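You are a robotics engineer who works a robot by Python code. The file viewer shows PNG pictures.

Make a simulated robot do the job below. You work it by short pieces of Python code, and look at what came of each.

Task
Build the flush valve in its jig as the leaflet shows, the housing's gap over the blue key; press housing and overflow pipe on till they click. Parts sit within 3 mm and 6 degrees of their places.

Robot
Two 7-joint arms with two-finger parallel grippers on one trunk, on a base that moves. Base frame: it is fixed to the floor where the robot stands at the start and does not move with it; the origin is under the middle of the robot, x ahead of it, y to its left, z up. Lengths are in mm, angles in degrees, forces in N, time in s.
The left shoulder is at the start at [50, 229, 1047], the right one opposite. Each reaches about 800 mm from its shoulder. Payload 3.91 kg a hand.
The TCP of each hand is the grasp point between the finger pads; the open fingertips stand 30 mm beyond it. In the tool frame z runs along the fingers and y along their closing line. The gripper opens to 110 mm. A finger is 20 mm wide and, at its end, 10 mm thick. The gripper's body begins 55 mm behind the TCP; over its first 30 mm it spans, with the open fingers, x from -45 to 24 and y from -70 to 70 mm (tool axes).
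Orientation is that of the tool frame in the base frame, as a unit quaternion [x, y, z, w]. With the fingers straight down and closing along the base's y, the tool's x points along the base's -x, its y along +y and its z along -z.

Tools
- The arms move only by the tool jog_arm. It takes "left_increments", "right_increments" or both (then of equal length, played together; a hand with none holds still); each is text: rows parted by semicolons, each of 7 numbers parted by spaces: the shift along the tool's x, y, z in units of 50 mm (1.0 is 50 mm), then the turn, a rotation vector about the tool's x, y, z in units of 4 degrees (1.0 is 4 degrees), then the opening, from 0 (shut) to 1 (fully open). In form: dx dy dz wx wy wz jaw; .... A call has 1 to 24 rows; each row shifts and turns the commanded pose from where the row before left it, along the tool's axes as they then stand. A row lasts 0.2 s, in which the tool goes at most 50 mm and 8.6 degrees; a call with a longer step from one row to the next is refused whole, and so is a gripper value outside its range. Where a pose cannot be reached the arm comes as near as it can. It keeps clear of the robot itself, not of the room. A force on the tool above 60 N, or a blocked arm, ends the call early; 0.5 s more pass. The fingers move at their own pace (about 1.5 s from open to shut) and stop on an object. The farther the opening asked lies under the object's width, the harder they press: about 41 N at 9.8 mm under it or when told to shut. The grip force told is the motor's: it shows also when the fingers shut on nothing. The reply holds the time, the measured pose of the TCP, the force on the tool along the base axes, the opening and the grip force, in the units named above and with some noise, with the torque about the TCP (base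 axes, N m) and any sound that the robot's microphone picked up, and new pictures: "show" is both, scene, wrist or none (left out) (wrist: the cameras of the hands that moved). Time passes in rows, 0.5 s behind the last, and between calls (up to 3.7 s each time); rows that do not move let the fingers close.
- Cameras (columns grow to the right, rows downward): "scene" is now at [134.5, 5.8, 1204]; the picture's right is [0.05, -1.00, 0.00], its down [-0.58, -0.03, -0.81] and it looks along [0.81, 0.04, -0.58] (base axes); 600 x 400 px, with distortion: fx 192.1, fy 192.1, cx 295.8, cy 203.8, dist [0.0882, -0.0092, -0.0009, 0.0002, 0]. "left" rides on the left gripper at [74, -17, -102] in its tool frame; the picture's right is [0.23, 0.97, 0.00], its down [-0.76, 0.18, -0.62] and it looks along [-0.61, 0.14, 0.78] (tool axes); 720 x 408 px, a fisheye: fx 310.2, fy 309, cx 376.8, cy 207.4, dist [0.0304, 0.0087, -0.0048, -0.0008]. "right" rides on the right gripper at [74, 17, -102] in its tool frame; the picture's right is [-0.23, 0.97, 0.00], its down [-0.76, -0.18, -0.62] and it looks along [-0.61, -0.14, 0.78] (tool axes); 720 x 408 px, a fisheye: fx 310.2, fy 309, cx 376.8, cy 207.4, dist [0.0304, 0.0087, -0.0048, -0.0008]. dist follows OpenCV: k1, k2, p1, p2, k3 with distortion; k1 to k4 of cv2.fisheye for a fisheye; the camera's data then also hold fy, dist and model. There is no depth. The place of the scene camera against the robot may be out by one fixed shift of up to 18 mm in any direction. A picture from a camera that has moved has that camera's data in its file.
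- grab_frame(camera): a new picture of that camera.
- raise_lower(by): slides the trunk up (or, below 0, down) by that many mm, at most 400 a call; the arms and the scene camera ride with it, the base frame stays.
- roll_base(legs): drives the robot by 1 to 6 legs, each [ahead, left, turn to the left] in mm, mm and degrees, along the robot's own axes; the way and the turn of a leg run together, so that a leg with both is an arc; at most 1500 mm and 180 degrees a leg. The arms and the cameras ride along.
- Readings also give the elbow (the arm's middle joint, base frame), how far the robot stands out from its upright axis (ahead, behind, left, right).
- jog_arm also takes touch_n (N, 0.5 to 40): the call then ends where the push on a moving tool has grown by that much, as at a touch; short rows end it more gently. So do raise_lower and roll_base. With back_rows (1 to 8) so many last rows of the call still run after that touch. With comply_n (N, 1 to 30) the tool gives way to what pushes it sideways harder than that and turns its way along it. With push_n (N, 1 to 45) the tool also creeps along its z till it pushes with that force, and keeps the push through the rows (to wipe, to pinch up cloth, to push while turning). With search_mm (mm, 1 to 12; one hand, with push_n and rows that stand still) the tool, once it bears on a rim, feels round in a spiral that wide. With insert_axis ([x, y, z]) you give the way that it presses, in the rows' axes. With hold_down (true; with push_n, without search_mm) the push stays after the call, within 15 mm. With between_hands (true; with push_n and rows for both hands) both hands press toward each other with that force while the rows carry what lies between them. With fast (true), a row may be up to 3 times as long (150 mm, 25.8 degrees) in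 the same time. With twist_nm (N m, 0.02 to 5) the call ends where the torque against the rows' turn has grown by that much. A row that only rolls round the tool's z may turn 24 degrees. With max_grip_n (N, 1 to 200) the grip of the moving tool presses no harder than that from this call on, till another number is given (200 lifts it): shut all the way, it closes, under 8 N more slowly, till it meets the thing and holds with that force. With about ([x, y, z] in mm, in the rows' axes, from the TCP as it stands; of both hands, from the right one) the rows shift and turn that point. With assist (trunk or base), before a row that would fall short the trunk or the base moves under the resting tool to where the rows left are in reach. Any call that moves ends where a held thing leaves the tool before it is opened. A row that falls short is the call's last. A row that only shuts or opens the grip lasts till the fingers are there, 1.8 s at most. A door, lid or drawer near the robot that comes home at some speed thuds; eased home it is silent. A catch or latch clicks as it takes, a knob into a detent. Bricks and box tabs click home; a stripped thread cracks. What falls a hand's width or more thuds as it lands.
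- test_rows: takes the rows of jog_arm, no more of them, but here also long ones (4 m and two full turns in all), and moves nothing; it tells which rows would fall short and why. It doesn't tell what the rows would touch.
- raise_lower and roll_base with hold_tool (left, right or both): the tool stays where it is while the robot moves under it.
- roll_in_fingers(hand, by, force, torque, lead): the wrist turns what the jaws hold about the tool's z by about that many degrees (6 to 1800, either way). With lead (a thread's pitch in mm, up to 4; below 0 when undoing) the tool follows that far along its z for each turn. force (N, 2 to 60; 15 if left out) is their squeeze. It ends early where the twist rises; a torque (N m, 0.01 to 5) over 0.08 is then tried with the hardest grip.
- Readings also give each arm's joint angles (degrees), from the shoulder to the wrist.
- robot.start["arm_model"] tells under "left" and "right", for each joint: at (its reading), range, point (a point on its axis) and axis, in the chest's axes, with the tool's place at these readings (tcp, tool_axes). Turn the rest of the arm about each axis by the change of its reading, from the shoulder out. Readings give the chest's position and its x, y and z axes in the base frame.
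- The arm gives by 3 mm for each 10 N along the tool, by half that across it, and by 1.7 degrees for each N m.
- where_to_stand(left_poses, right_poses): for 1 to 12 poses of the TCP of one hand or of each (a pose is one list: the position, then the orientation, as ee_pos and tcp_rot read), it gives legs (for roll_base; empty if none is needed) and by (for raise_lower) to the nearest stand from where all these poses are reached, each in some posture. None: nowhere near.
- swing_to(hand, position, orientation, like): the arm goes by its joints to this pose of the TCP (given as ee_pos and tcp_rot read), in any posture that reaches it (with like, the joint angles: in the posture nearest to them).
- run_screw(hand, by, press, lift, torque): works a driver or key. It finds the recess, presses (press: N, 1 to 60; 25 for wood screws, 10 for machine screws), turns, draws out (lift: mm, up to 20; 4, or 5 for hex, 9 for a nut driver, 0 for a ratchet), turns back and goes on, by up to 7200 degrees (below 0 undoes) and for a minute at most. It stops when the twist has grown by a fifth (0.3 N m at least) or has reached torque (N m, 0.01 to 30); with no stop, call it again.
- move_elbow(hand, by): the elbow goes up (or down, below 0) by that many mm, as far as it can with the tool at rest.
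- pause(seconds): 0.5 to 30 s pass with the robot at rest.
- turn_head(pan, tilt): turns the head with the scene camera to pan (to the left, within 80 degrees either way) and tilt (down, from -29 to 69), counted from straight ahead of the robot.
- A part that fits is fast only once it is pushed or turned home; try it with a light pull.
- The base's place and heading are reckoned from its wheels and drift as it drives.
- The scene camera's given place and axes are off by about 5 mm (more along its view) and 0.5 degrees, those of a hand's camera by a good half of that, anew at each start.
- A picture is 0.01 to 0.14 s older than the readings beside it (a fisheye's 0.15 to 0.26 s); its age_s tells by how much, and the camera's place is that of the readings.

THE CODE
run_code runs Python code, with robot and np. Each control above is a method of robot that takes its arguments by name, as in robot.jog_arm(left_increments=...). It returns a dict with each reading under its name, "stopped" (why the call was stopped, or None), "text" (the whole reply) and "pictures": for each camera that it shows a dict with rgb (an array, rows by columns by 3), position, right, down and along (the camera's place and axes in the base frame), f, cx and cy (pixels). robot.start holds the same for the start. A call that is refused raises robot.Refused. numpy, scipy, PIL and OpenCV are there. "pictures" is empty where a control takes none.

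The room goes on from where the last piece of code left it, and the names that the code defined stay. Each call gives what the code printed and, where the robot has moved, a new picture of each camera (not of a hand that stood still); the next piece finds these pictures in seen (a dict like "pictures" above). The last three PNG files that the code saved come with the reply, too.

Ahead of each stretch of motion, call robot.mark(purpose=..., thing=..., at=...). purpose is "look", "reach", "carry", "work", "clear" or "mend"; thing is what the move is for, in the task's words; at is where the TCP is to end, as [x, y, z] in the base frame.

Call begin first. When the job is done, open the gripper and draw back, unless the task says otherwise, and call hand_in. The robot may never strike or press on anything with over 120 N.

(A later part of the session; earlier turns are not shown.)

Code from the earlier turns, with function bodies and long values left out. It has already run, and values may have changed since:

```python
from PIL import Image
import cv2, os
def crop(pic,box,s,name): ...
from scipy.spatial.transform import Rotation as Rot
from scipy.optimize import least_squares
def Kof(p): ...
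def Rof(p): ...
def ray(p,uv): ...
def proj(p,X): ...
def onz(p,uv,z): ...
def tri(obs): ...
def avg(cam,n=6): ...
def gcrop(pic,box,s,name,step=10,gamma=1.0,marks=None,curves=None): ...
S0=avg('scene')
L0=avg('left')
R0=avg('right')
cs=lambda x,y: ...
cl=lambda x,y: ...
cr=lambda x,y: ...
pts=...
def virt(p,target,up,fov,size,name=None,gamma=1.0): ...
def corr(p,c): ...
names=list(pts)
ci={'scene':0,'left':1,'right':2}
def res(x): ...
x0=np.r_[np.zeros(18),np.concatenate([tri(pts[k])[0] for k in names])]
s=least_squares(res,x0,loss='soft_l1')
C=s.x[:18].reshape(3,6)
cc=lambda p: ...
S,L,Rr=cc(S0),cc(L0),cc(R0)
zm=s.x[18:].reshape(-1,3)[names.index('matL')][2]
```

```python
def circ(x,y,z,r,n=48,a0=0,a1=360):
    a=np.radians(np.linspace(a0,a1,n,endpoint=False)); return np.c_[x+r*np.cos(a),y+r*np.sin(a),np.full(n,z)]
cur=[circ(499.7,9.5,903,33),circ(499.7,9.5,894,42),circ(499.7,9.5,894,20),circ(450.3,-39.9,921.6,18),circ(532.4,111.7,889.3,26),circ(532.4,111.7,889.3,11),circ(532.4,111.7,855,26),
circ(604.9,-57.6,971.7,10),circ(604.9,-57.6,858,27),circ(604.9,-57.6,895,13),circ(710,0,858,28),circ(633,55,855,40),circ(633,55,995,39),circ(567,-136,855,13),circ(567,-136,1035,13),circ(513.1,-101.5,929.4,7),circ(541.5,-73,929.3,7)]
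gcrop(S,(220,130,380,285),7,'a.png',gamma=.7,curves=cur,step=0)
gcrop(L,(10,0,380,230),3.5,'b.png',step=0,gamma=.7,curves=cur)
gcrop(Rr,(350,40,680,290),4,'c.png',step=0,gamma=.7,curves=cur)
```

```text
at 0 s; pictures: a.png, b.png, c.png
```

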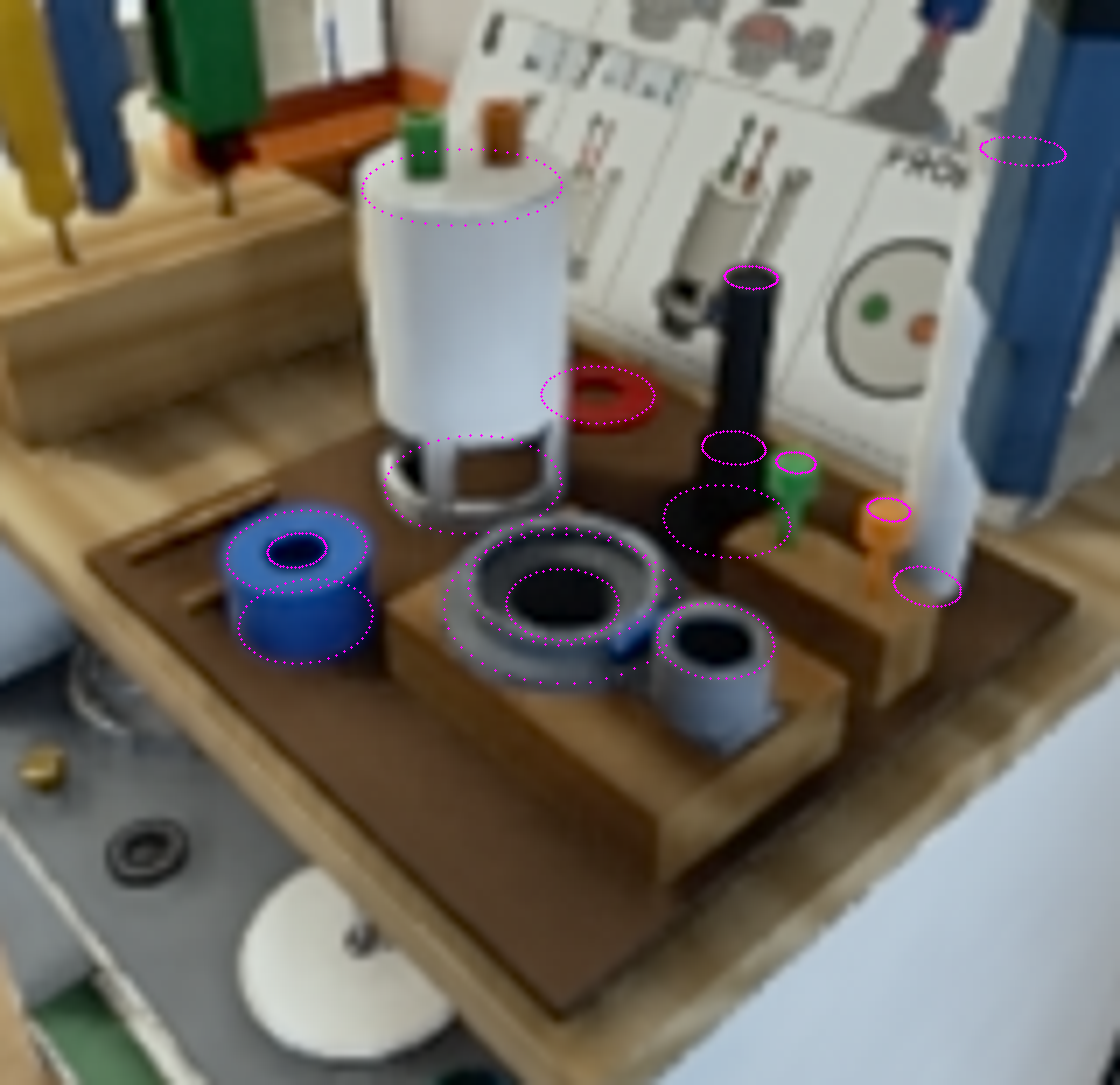

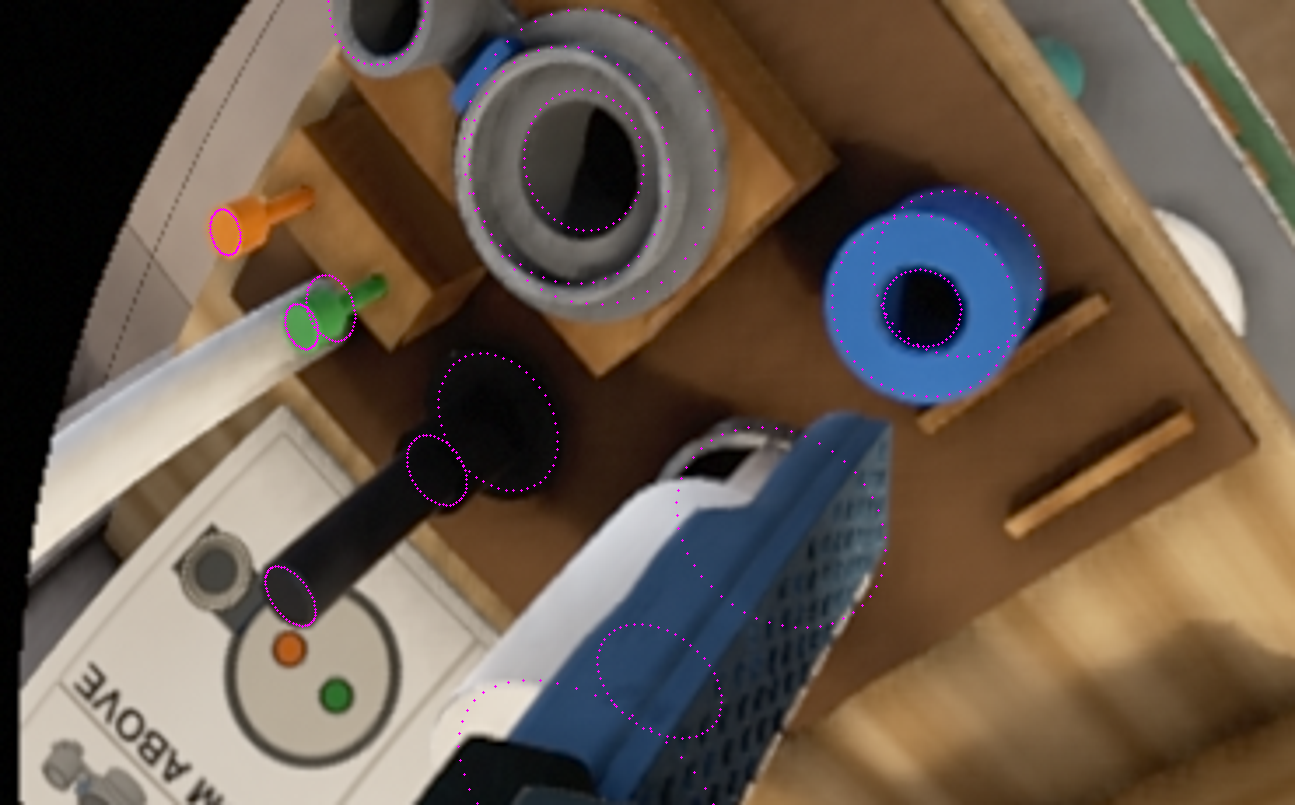

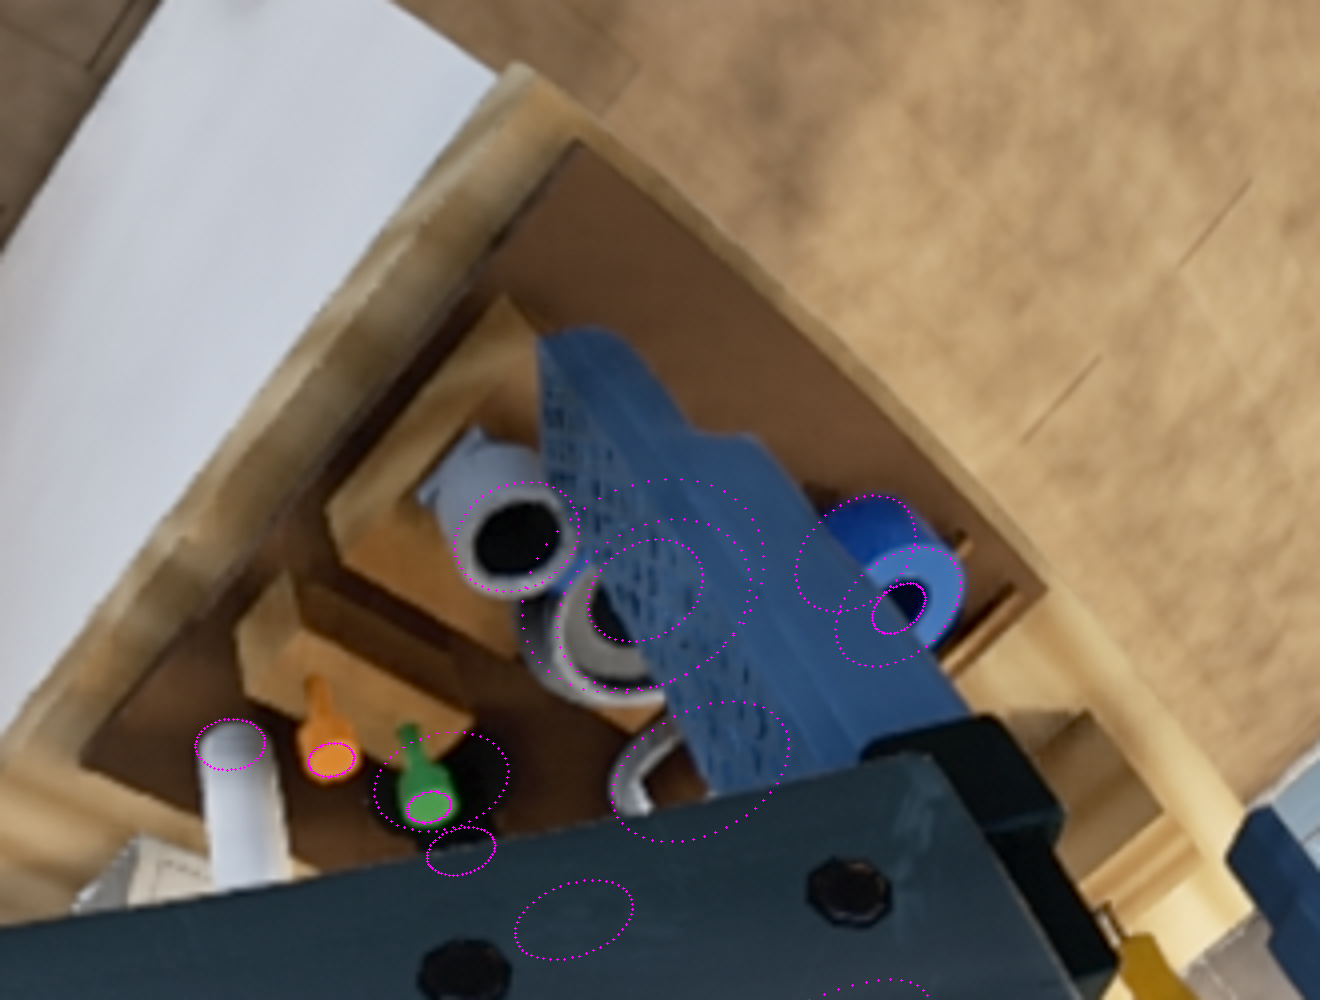

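```python
AM=robot.start['arm_model']
def fk(h,q):
    m=AM[h]; R=np.eye(3); t=np.zeros(3); P_=[]
    for i in range(7):
        p=np.array(m['point'][i]); a=np.array(m['axis'][i]); a=a/np.linalg.norm(a)
        P_.append(R@p+t)
        Ri=Rot.from_rotvec(a*np.radians(q[i]-m['at'][i])).as_matrix()
        t=t+R@(p-Ri@p); R=R@Ri
    return R@np.array(m['tcp'])+t, R@np.array(m['tool_axes']).T, P_
def down(yaw): return Rot.from_euler('z',yaw,degrees=True)*Rot.from_quat([0,1,0,0])
def ik(h,pos,rot,q0=None):
    m=AM[h]; lo,hi=np.array(m['range']).T
    q0=np.clip(m['at'] if q0 is None else q0,lo+.5,hi-.5)
    def f(q):
        p,R,_=fk(h,q)
        return np.r_[p-pos,200*Rot.from_matrix(R@rot.as_matrix().T).as_rotvec(),0.005*(q-q0)]
    s=least_squares(f,q0,bounds=(lo,hi)); return s.x,np.linalg.norm(s.fun[:6])
def pose(p,yaw): return [float(v) for v in p]+[float(v) for v in down(yaw).as_quat()]
print(robot.where_to_stand(left_poses=[pose([710,0,886],-45),pose([605,-58,975],-45),pose([532,112,895],-45),pose([500,10,1060],-45)],right_poses=[pose([636,52,985],-45),pose([500,10,1160],-45),pose([567,-136,1030],-45),pose([513,-101,945],-45)]))
for nm,p,uv in [('corner top',Rr,cr(520,62)[1])]: print(nm,onz(p,uv,853))
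for uv in [(302,392),(225,280),(365,322),(92,220),(0,232),(128,194),(162,184),(378,328)]: print(uv,onz(S,uv,0))
print('toolblock',onz(S,(170+243/4.5,60+603/4.5),853),onz(S,(170+42/4.5,60+470/4.5),853))
gcrop(S0,(0,0,600,400),2.2,'a.png',step=50,gamma=.6)
```

```text
{'stopped': None, 'text': 'legs: None\nby: None', 'legs': None, 'by': None, 'pictures': {}}
corner top [336.72 -10.2  853.  ]
(302, 392) [380.57 -11.56   0.  ]
(225, 280) [885.34 526.3    0.  ]
(365, 322) [ 676.56 -357.88    0.  ]
(92, 220) [1451.97 1915.17    0.  ]
(0, 232) [1281.96 2452.74    0.  ]
(128, 194) [1887.53 1939.33    0.  ]
(162, 184) [2125.44 1728.13    0.  ]
(378, 328) [ 652.62 -420.58    0.  ]
toolblock [650.34 263.92 853.  ] [862.11 523.5  853.  ]
at 0 s; pictures: scene, a.png
```

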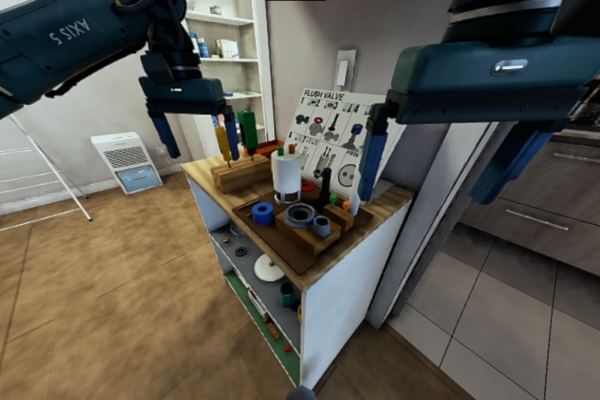

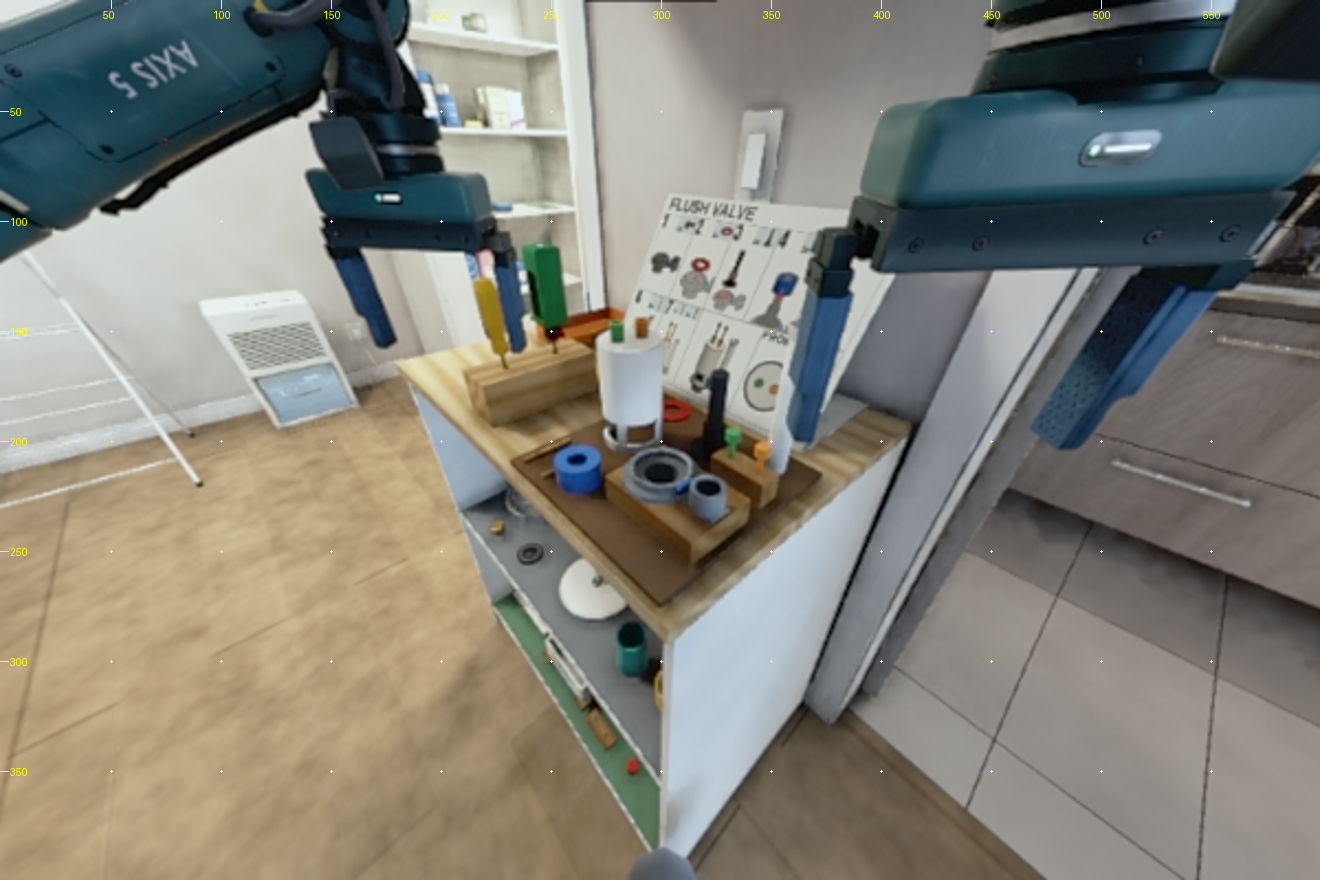

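```python
Z={'seal':[710,0,886],'stem':[605,-58,975],'float':[532,112,895],'baseLo':[500,10,935],'baseHi':[500,10,1160],'hous':[636,52,985],'pipe':[567,-136,1030],'rod':[513,-101,945]}
for h in ['left','right']:
    for k in ['seal','stem','hous','pipe']:
        print(h,k,robot.where_to_stand(**{h+'_poses':[pose(Z[k],-45)]})['text'].replace('\n',' '))
print(robot.where_to_stand(left_poses=[pose(Z[k],-45) for k in ['seal','stem','float','baseLo']])['text'])
print(robot.where_to_stand(left_poses=[pose(Z[k],-45) for k in ['seal','float','baseLo']],right_poses=[pose(Z[k],-45) for k in ['hous','baseHi','pipe']])['text'])
print(robot.where_to_stand(left_poses=[pose(Z[k],-45) for k in ['hous','baseHi']],right_poses=[pose(Z[k],-45) for k in ['seal','stem','float','baseLo','pipe']])['text'])
print(robot.where_to_stand(left_poses=[pose(Z[k],-45) for k in ['seal','float','hous','baseHi','baseLo']],right_poses=[pose(Z[k],-45) for k in ['stem','pipe','rod']])['text'])
q=np.array(AM['left']['at']); q[3]=2; p,R,P_=fk('left',q); print(np.linalg.norm(P_[5]-P_[1]))
```

```text
left seal legs: [[225.0, -375.0, 0.0]] by: 0.0
left stem legs: [[0.0, -75.0, 0.0], [0.0, 0.0, -30.0]] by: 0.0
left hous legs: [[0.0, 0.0, -30.0]] by: 100.0
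left pipe legs: [[75.0, -225.0, 0.0]] by: 100.0
right seal legs: [[75.0, 150.0, 0.0], [0.0, 0.0, 30.0]] by: 0.0
right stem legs: [[0.0, 0.0, 30.0]] by: 0.0
right hous legs: [[75.0, 150.0, 0.0], [0.0, 0.0, 15.0]] by: 0.0
right pipe legs: [[0.0, 0.0, 15.0]] by: 100.0
legs: [[0.0, 0.0, -60.0]]
by: 0.0
legs: None
by: None
legs: None
by: None
legs: [[225.0, -375.0, 0.0], [0.0, 0.0, 30.0]]
by: 0.0
610.584665574986
at 0 s; pictures: scene
```

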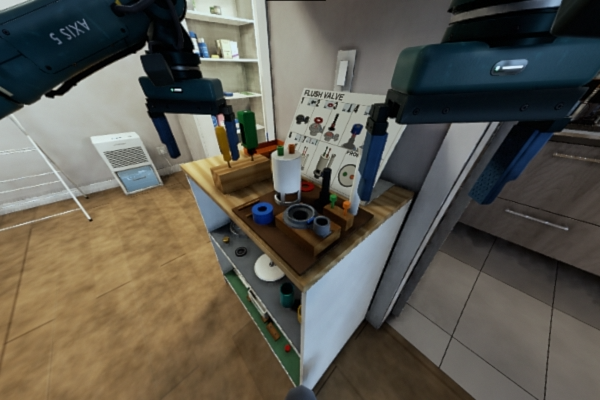

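```python
A_=np.array([.7036,.7106,0]);B_=np.array([.7106,-.7036,0])
def chk(st,hd,zc,lst):
    Rz=Rot.from_euler('z',hd,degrees=True); q={'left':None,'right':None}
    for h,k,p,yaw in lst:
        pl=Rz.inv().apply(np.array(p)-[st[0],st[1],zc])
        q[h],e=ik(h,pl,down(yaw-hd),q[h]); print(h,k,pl.round(),yaw-hd,q[h].round(),round(e,1),'elbow',fk(h,q[h])[2][3].round())
st=np.array([500,10,0])+40*A_-430*B_; print(st)
chk(st,-45,1200,[('left',k,Z[k],-45) for k in ['seal','baseLo','stem','float']]+[('right',k,Z[k],-45) for k in ['hous','baseHi','pipe','rod']])
# housing sleeves from scene
g=onz(S,cs(425,175)[1],1000);o=onz(S,cs(502,160)[1],1000);print(g,o,np.degrees(np.arctan2(*(o-g)[1::-1])),np.linalg.norm(o-g))
```

```text
[222.59 340.97   0.  ]
left seal [ 586.  104. -314.] 0 [  77.   13.  -90.   53.  -98.   80. -140.] 0.0 elbow [349. 280. -69.]
left baseLo [ 430.  -38. -265.] 0 [  79.    8.  -90.   87. -101.   87. -101.] 0.0 elbow [354. 253. -58.]
left stem [ 553.  -12. -225.] 0 [  84.    2.  -87.   56.  -97.   89. -126.] 0.0 elbow [359. 218. -30.]
left float [ 381.   57. -305.] 0 [  73.   27.  -93.  108. -107.   85.  -97.] 0.0 elbow [324. 350. -83.]
right hous [ 497.   88. -215.] 0 [  89.   -6.  -94.   60.  -89.   86. -114.] 0.0 elbow [ 356. -177.   -7.]
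right baseHi [430. -38. -40.] 0 [ 105.   20.  -82.   92.  -75.  102. -105.] 0.0 elbow [ 337. -315.   81.]
right pipe [ 581.  -94. -170.] 0 [  93.   15.  -92.   60.  -87.   91. -135.] 0.0 elbow [ 354. -291.   16.]
right rod [ 518. -107. -255.] 0 [  86.   25.  -96.   82.  -93.   82. -123.] 0.0 elbow [ 338. -344.  -23.]
[ 630.01   69.1  1000.  ] [ 647.42   40.44 1000.  ] -58.73775595589837 33.532168144646135
at 0 s; pictures: none, as the robot has not moved
```

```python
robot.mark(purpose='look',thing='jig and the floor before the cabinet',at=[504,204,1067])
r=robot.turn_head(pan=0,tilt=54)
S1=avg('scene');S1['cam']='scene'
robot.mark(purpose='reach',thing='flush valve parts',at=[504,204,1217])
r=robot.raise_lower(by=150); print(r['text'])
def snap(cam,n=5):
    p=avg(cam,n);p['cam']=cam;return p
S2,L2,R2=snap('scene'),snap('left'),snap('right')
gcrop(S1,(0,0,600,400),2.2,'a.png',step=50,gamma=.6)
```

```text
time_s: 3.6
left_ee_pos: [505.2, 204.7, 1217.5]
left_tcp_rot: [-0.001, 1.0, 0.001, 0.0]
left_ft_force: [0.3, -0.3, -0.1]
left_ft_torque: [0.01, 0.03, -0.03]
left_gripper_width: 109.9
left_finger_force: 0.0
left_joint angles: [106.6, 34.4, -76.4, 77.4, -80.6, 115.1, -133.1]
left_elbow: [304.5, 388.2, 1277.5]
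right_ee_pos: [328.8, -129.1, 1246.8]
right_tcp_rot: [0.0, 1.0, 0.0, 0.0]
right_ft_force: [-1.0, -1.2, -0.3]
right_ft_torque: [-0.04, 0.01, -0.02]
right_gripper_width: 109.8
right_finger_force: 0.1
right_joint angles: [111.6, 35.5, -66.7, 110.3, -58.3, 115.0, -94.2]
right_elbow: [290.2, -392.0, 1298.4]
trunk travel left (down, up): [-417.0, 86.0]
robot x, y, heading: [-2.0, -2.7, -0.2]
stands out: [552.0, 295.0, 457.0, 461.0]
chest position: [0.8, -0.3, 1195.4]
chest axes: [[1.0, 0.0, -0.0002], [0.0, 1.0, 0.0], [0.0002, 0.0, 1.0]]
head pan, tilt: [0.0, 53.9]
at 4 s; pictures: scene, right, left, a.png
```

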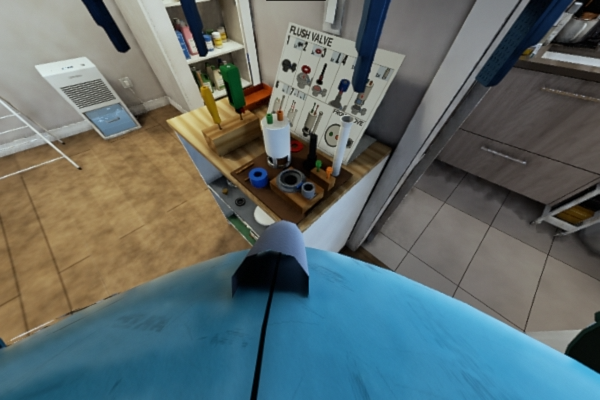

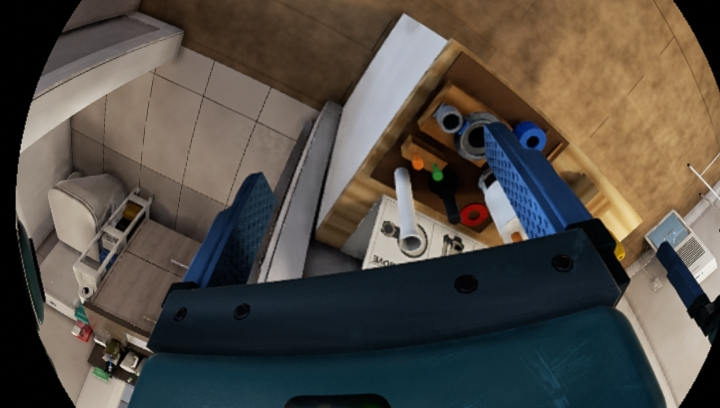

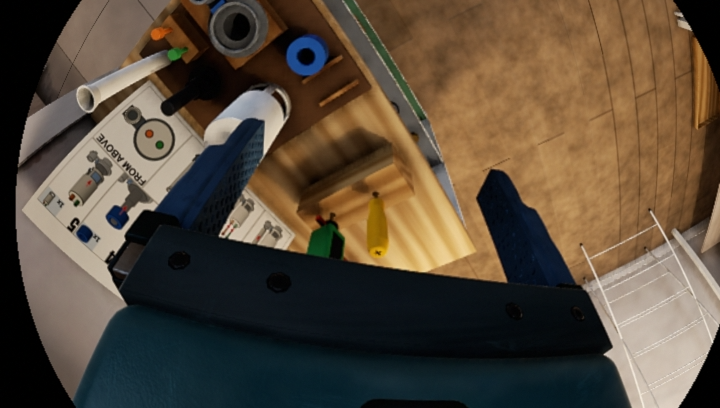

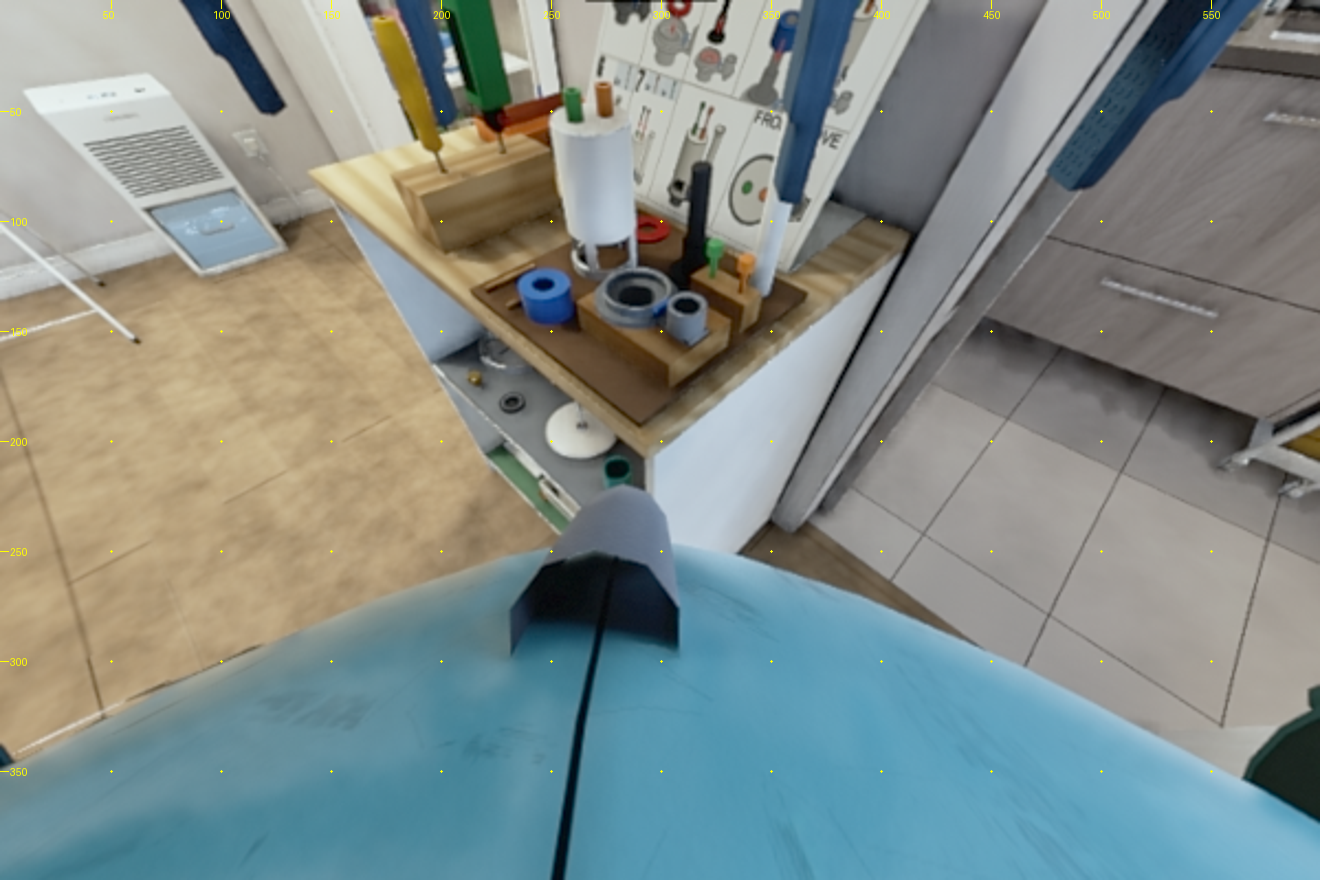

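```python
s2,l2,r2=cc(S2),cc(L2),cc(R2)
print('pipe top',tri([(s2,np.array([347.5,119])),(l2,np.array([86,98])),(r2,np.array([410.5,243]))]))
print('yellow top',tri([(s2,np.array([204,85])),(l2,np.array([378,252]))]))
print('green top',tri([(s2,np.array([229,68])),(S,np.array([245,111]))]))
print('leaflet TR',tri([(s2,np.array([405,51])),(l2,np.array([23,210]))]))
print('seal',tri([(S,cs(598,394)[1]),(r2,np.array([474.5,215]))]))
virt(L2,[700,-130,1000],[0,0,1],50,1200,'a.png',.7)
gcrop(R2,(350,30,610,280),4.5,'b.png',step=20,gamma=.7)
gcrop(L2,(60,0,420,270),3.5,'c.png',step=20,gamma=.7)
```

```text
pipe top (array([ 566.45, -134.58, 1043.18]), [array([-0.4,  0.3]), array([-1.1,  1.2]), array([-0.1, -0.8])])
yellow top (array([ 703.64,  252.07, 1057.98]), [array([-0.5,  0.3]), array([-1.1,  0.5])])
green top (array([ 757.76,  185.46, 1080.44]), [array([-0.1,  0. ]), array([ 0.1, -0. ])])
leaflet TR (array([ 715.86, -277.15, 1119.95]), [array([-1.8,  3. ]), array([-2.6,  2.6])])
seal (array([703.89,  -0.52, 861.46]), [array([0.1, 0. ]), array([0.1, 0. ])])
at 4 s; pictures: a.png, b.png, c.png
```

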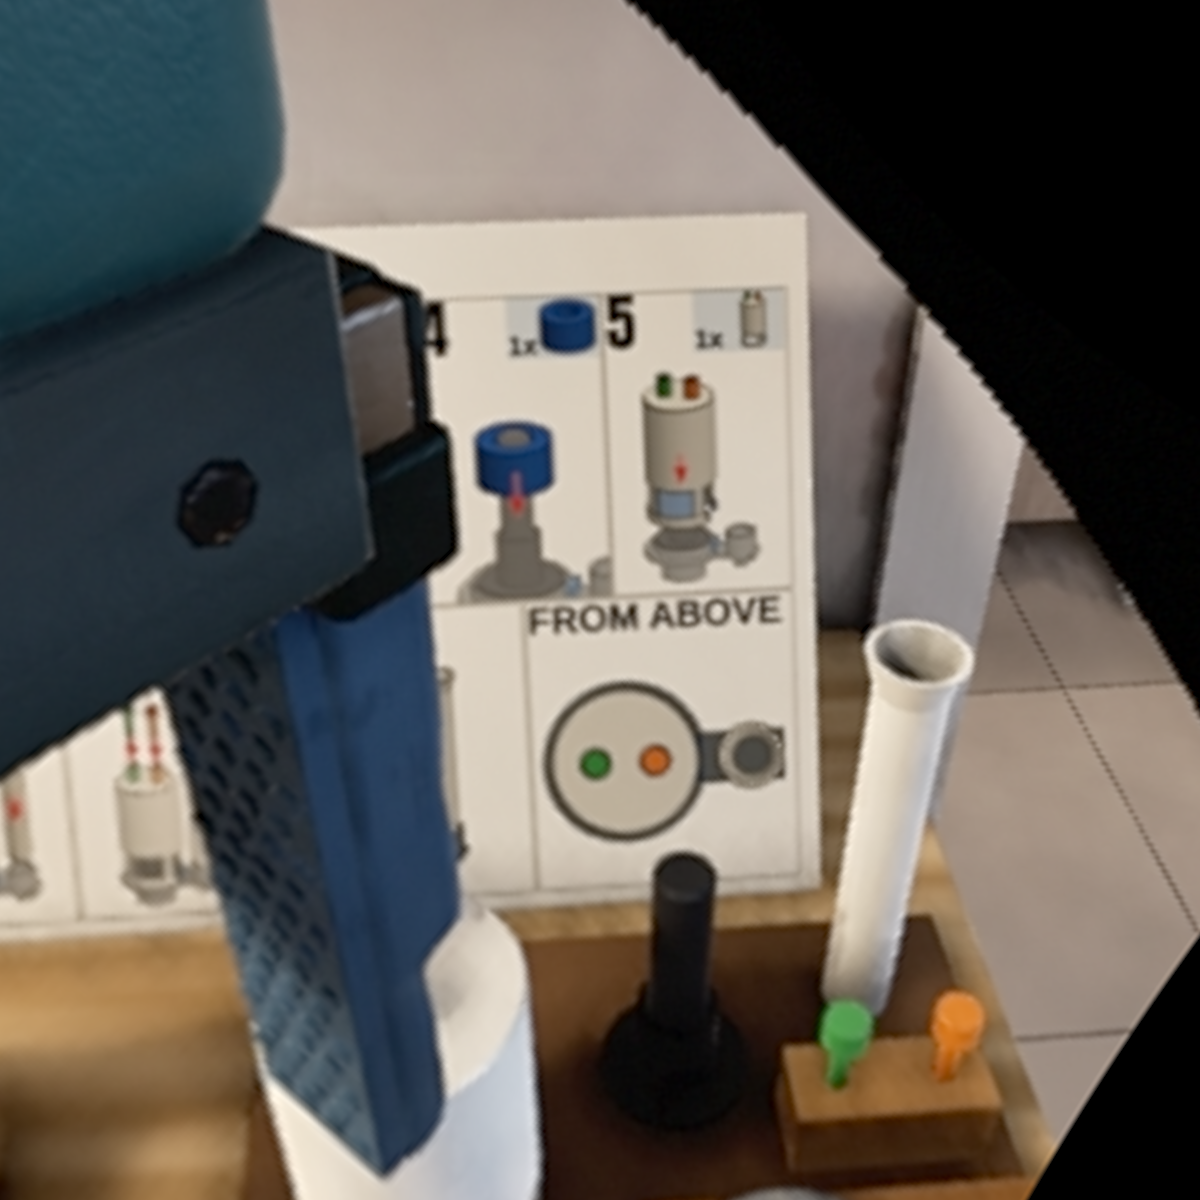

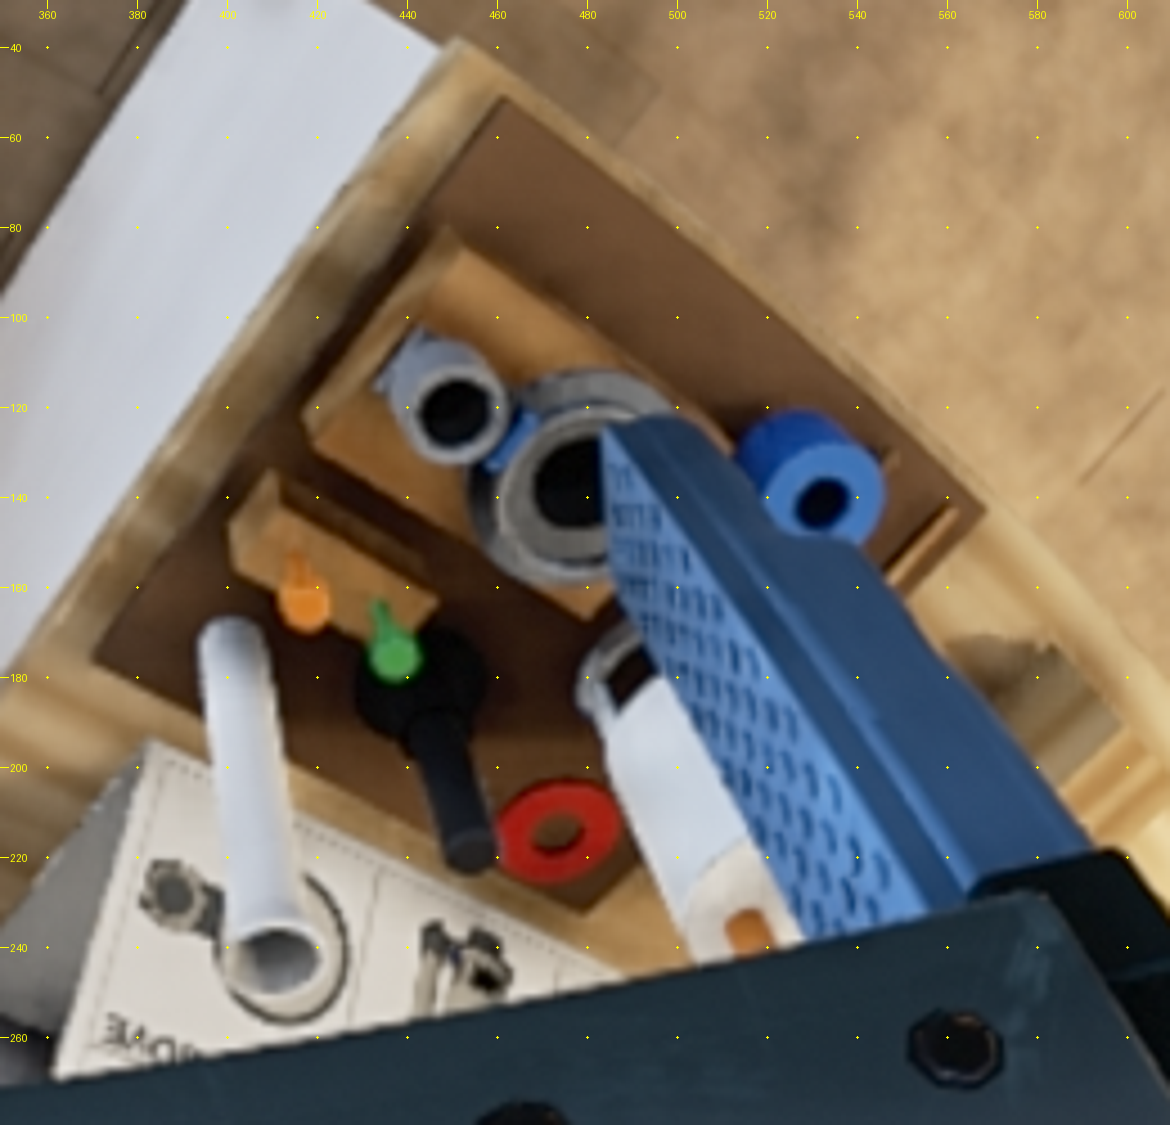

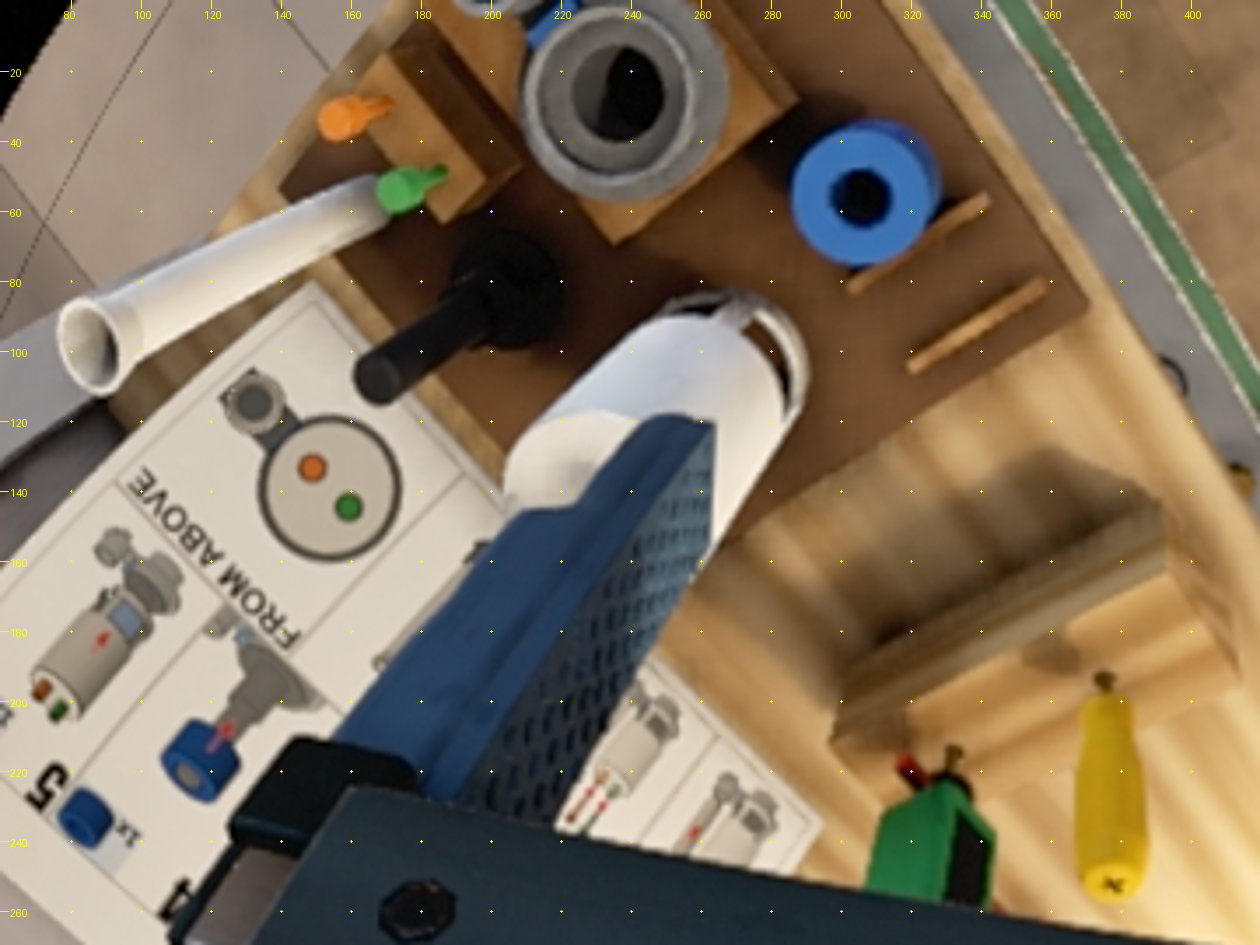

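```python
tgt=np.array([500,10,0])+12*A_-432*B_
d=Rot.from_euler('z',0.2,degrees=True).apply(tgt-[-2,-2.7,0]); th=np.radians(-44.5)
v=Rot.from_euler('z',-th/2).apply(d)/(np.sin(th/2)/(th/2)); print(tgt,v)
end=tgt+Rot.from_euler('z',-44.7,degrees=True).apply([505,205,1267])
robot.mark(purpose='reach',thing='flush valve parts',at=[float(x) for x in end])
r=robot.raise_lower(by=50)
r=robot.roll_base(legs=[[float(v[0]),float(v[1]),-44.5]]); print(r['text']); last=r
S3,L3,R3=snap('scene'),snap('left'),snap('right')
```

```text
[201.46 322.48   0.  ] [ 65.5  387.91   0.  ]
time_s: 8.9
left_ee_pos: [706.8, 117.3, 1268.6]
left_tcp_rot: [0.375, 0.927, 0.0, 0.0]
left_ft_force: [-0.1, 0.3, -0.1]
left_ft_torque: [-0.02, 0.0, -0.01]
left_gripper_width: 109.9
left_finger_force: 0.1
left_joint angles: [106.5, 34.4, -76.3, 77.5, -80.7, 115.1, -133.1]
left_elbow: [691.7, 386.8, 1329.7]
right_ee_pos: [348.6, 1.6, 1298.1]
right_tcp_rot: [0.377, 0.926, 0.001, 0.0]
right_ft_force: [-0.5, 0.1, 0.3]
right_ft_torque: [-0.04, 0.02, -0.04]
right_gripper_width: 109.8
right_finger_force: 0.0
right_joint angles: [111.5, 35.5, -66.7, 110.4, -58.3, 115.0, -94.1]
right_elbow: [136.6, -160.1, 1352.6]
trunk travel left (down, up): [-468.0, 35.0]
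robot x, y, heading: [204.0, 325.2, -44.2]
stands out: [552.0, 295.0, 457.0, 462.0]
chest position: [203.5, 323.6, 1247.5]
chest axes: [[0.7166, -0.6975, 0.0001], [0.6975, 0.7166, 0.0005], [-0.0004, -0.0003, 1.0]]
head pan, tilt: [0.0, 53.9]
at 9 s; pictures: scene, right, left
```

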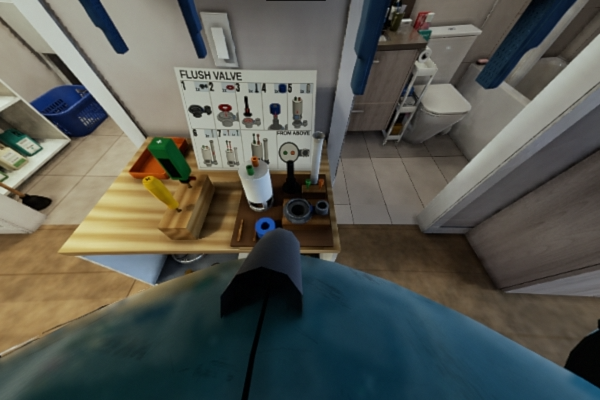

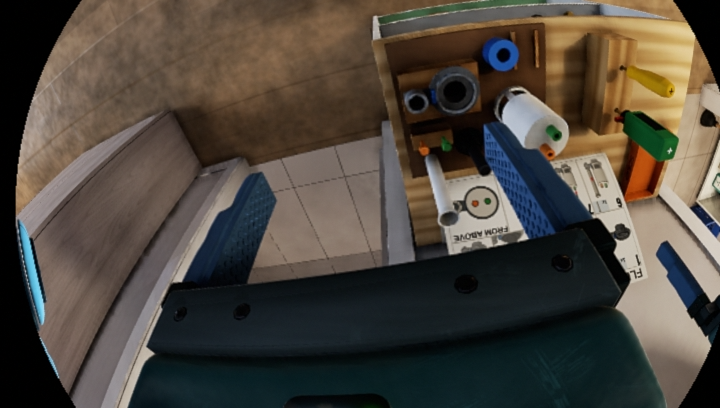

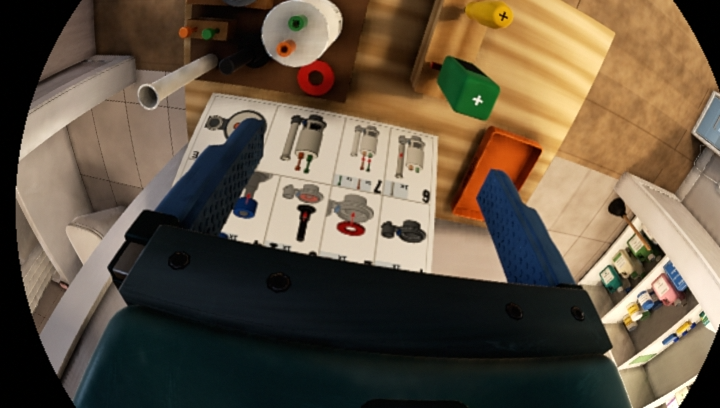

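```python
virt(L3,[790,-80,960],[0,0,1],55,1300,'a.png',.8)
gcrop(R3,(365,10,625,240),5,'b.png',step=20,gamma=.6)
gcrop(L3,(125,0,385,130),5,'c.png',step=20,gamma=.6)
```

```text
at 9 s; pictures: a.png, b.png, c.png
```

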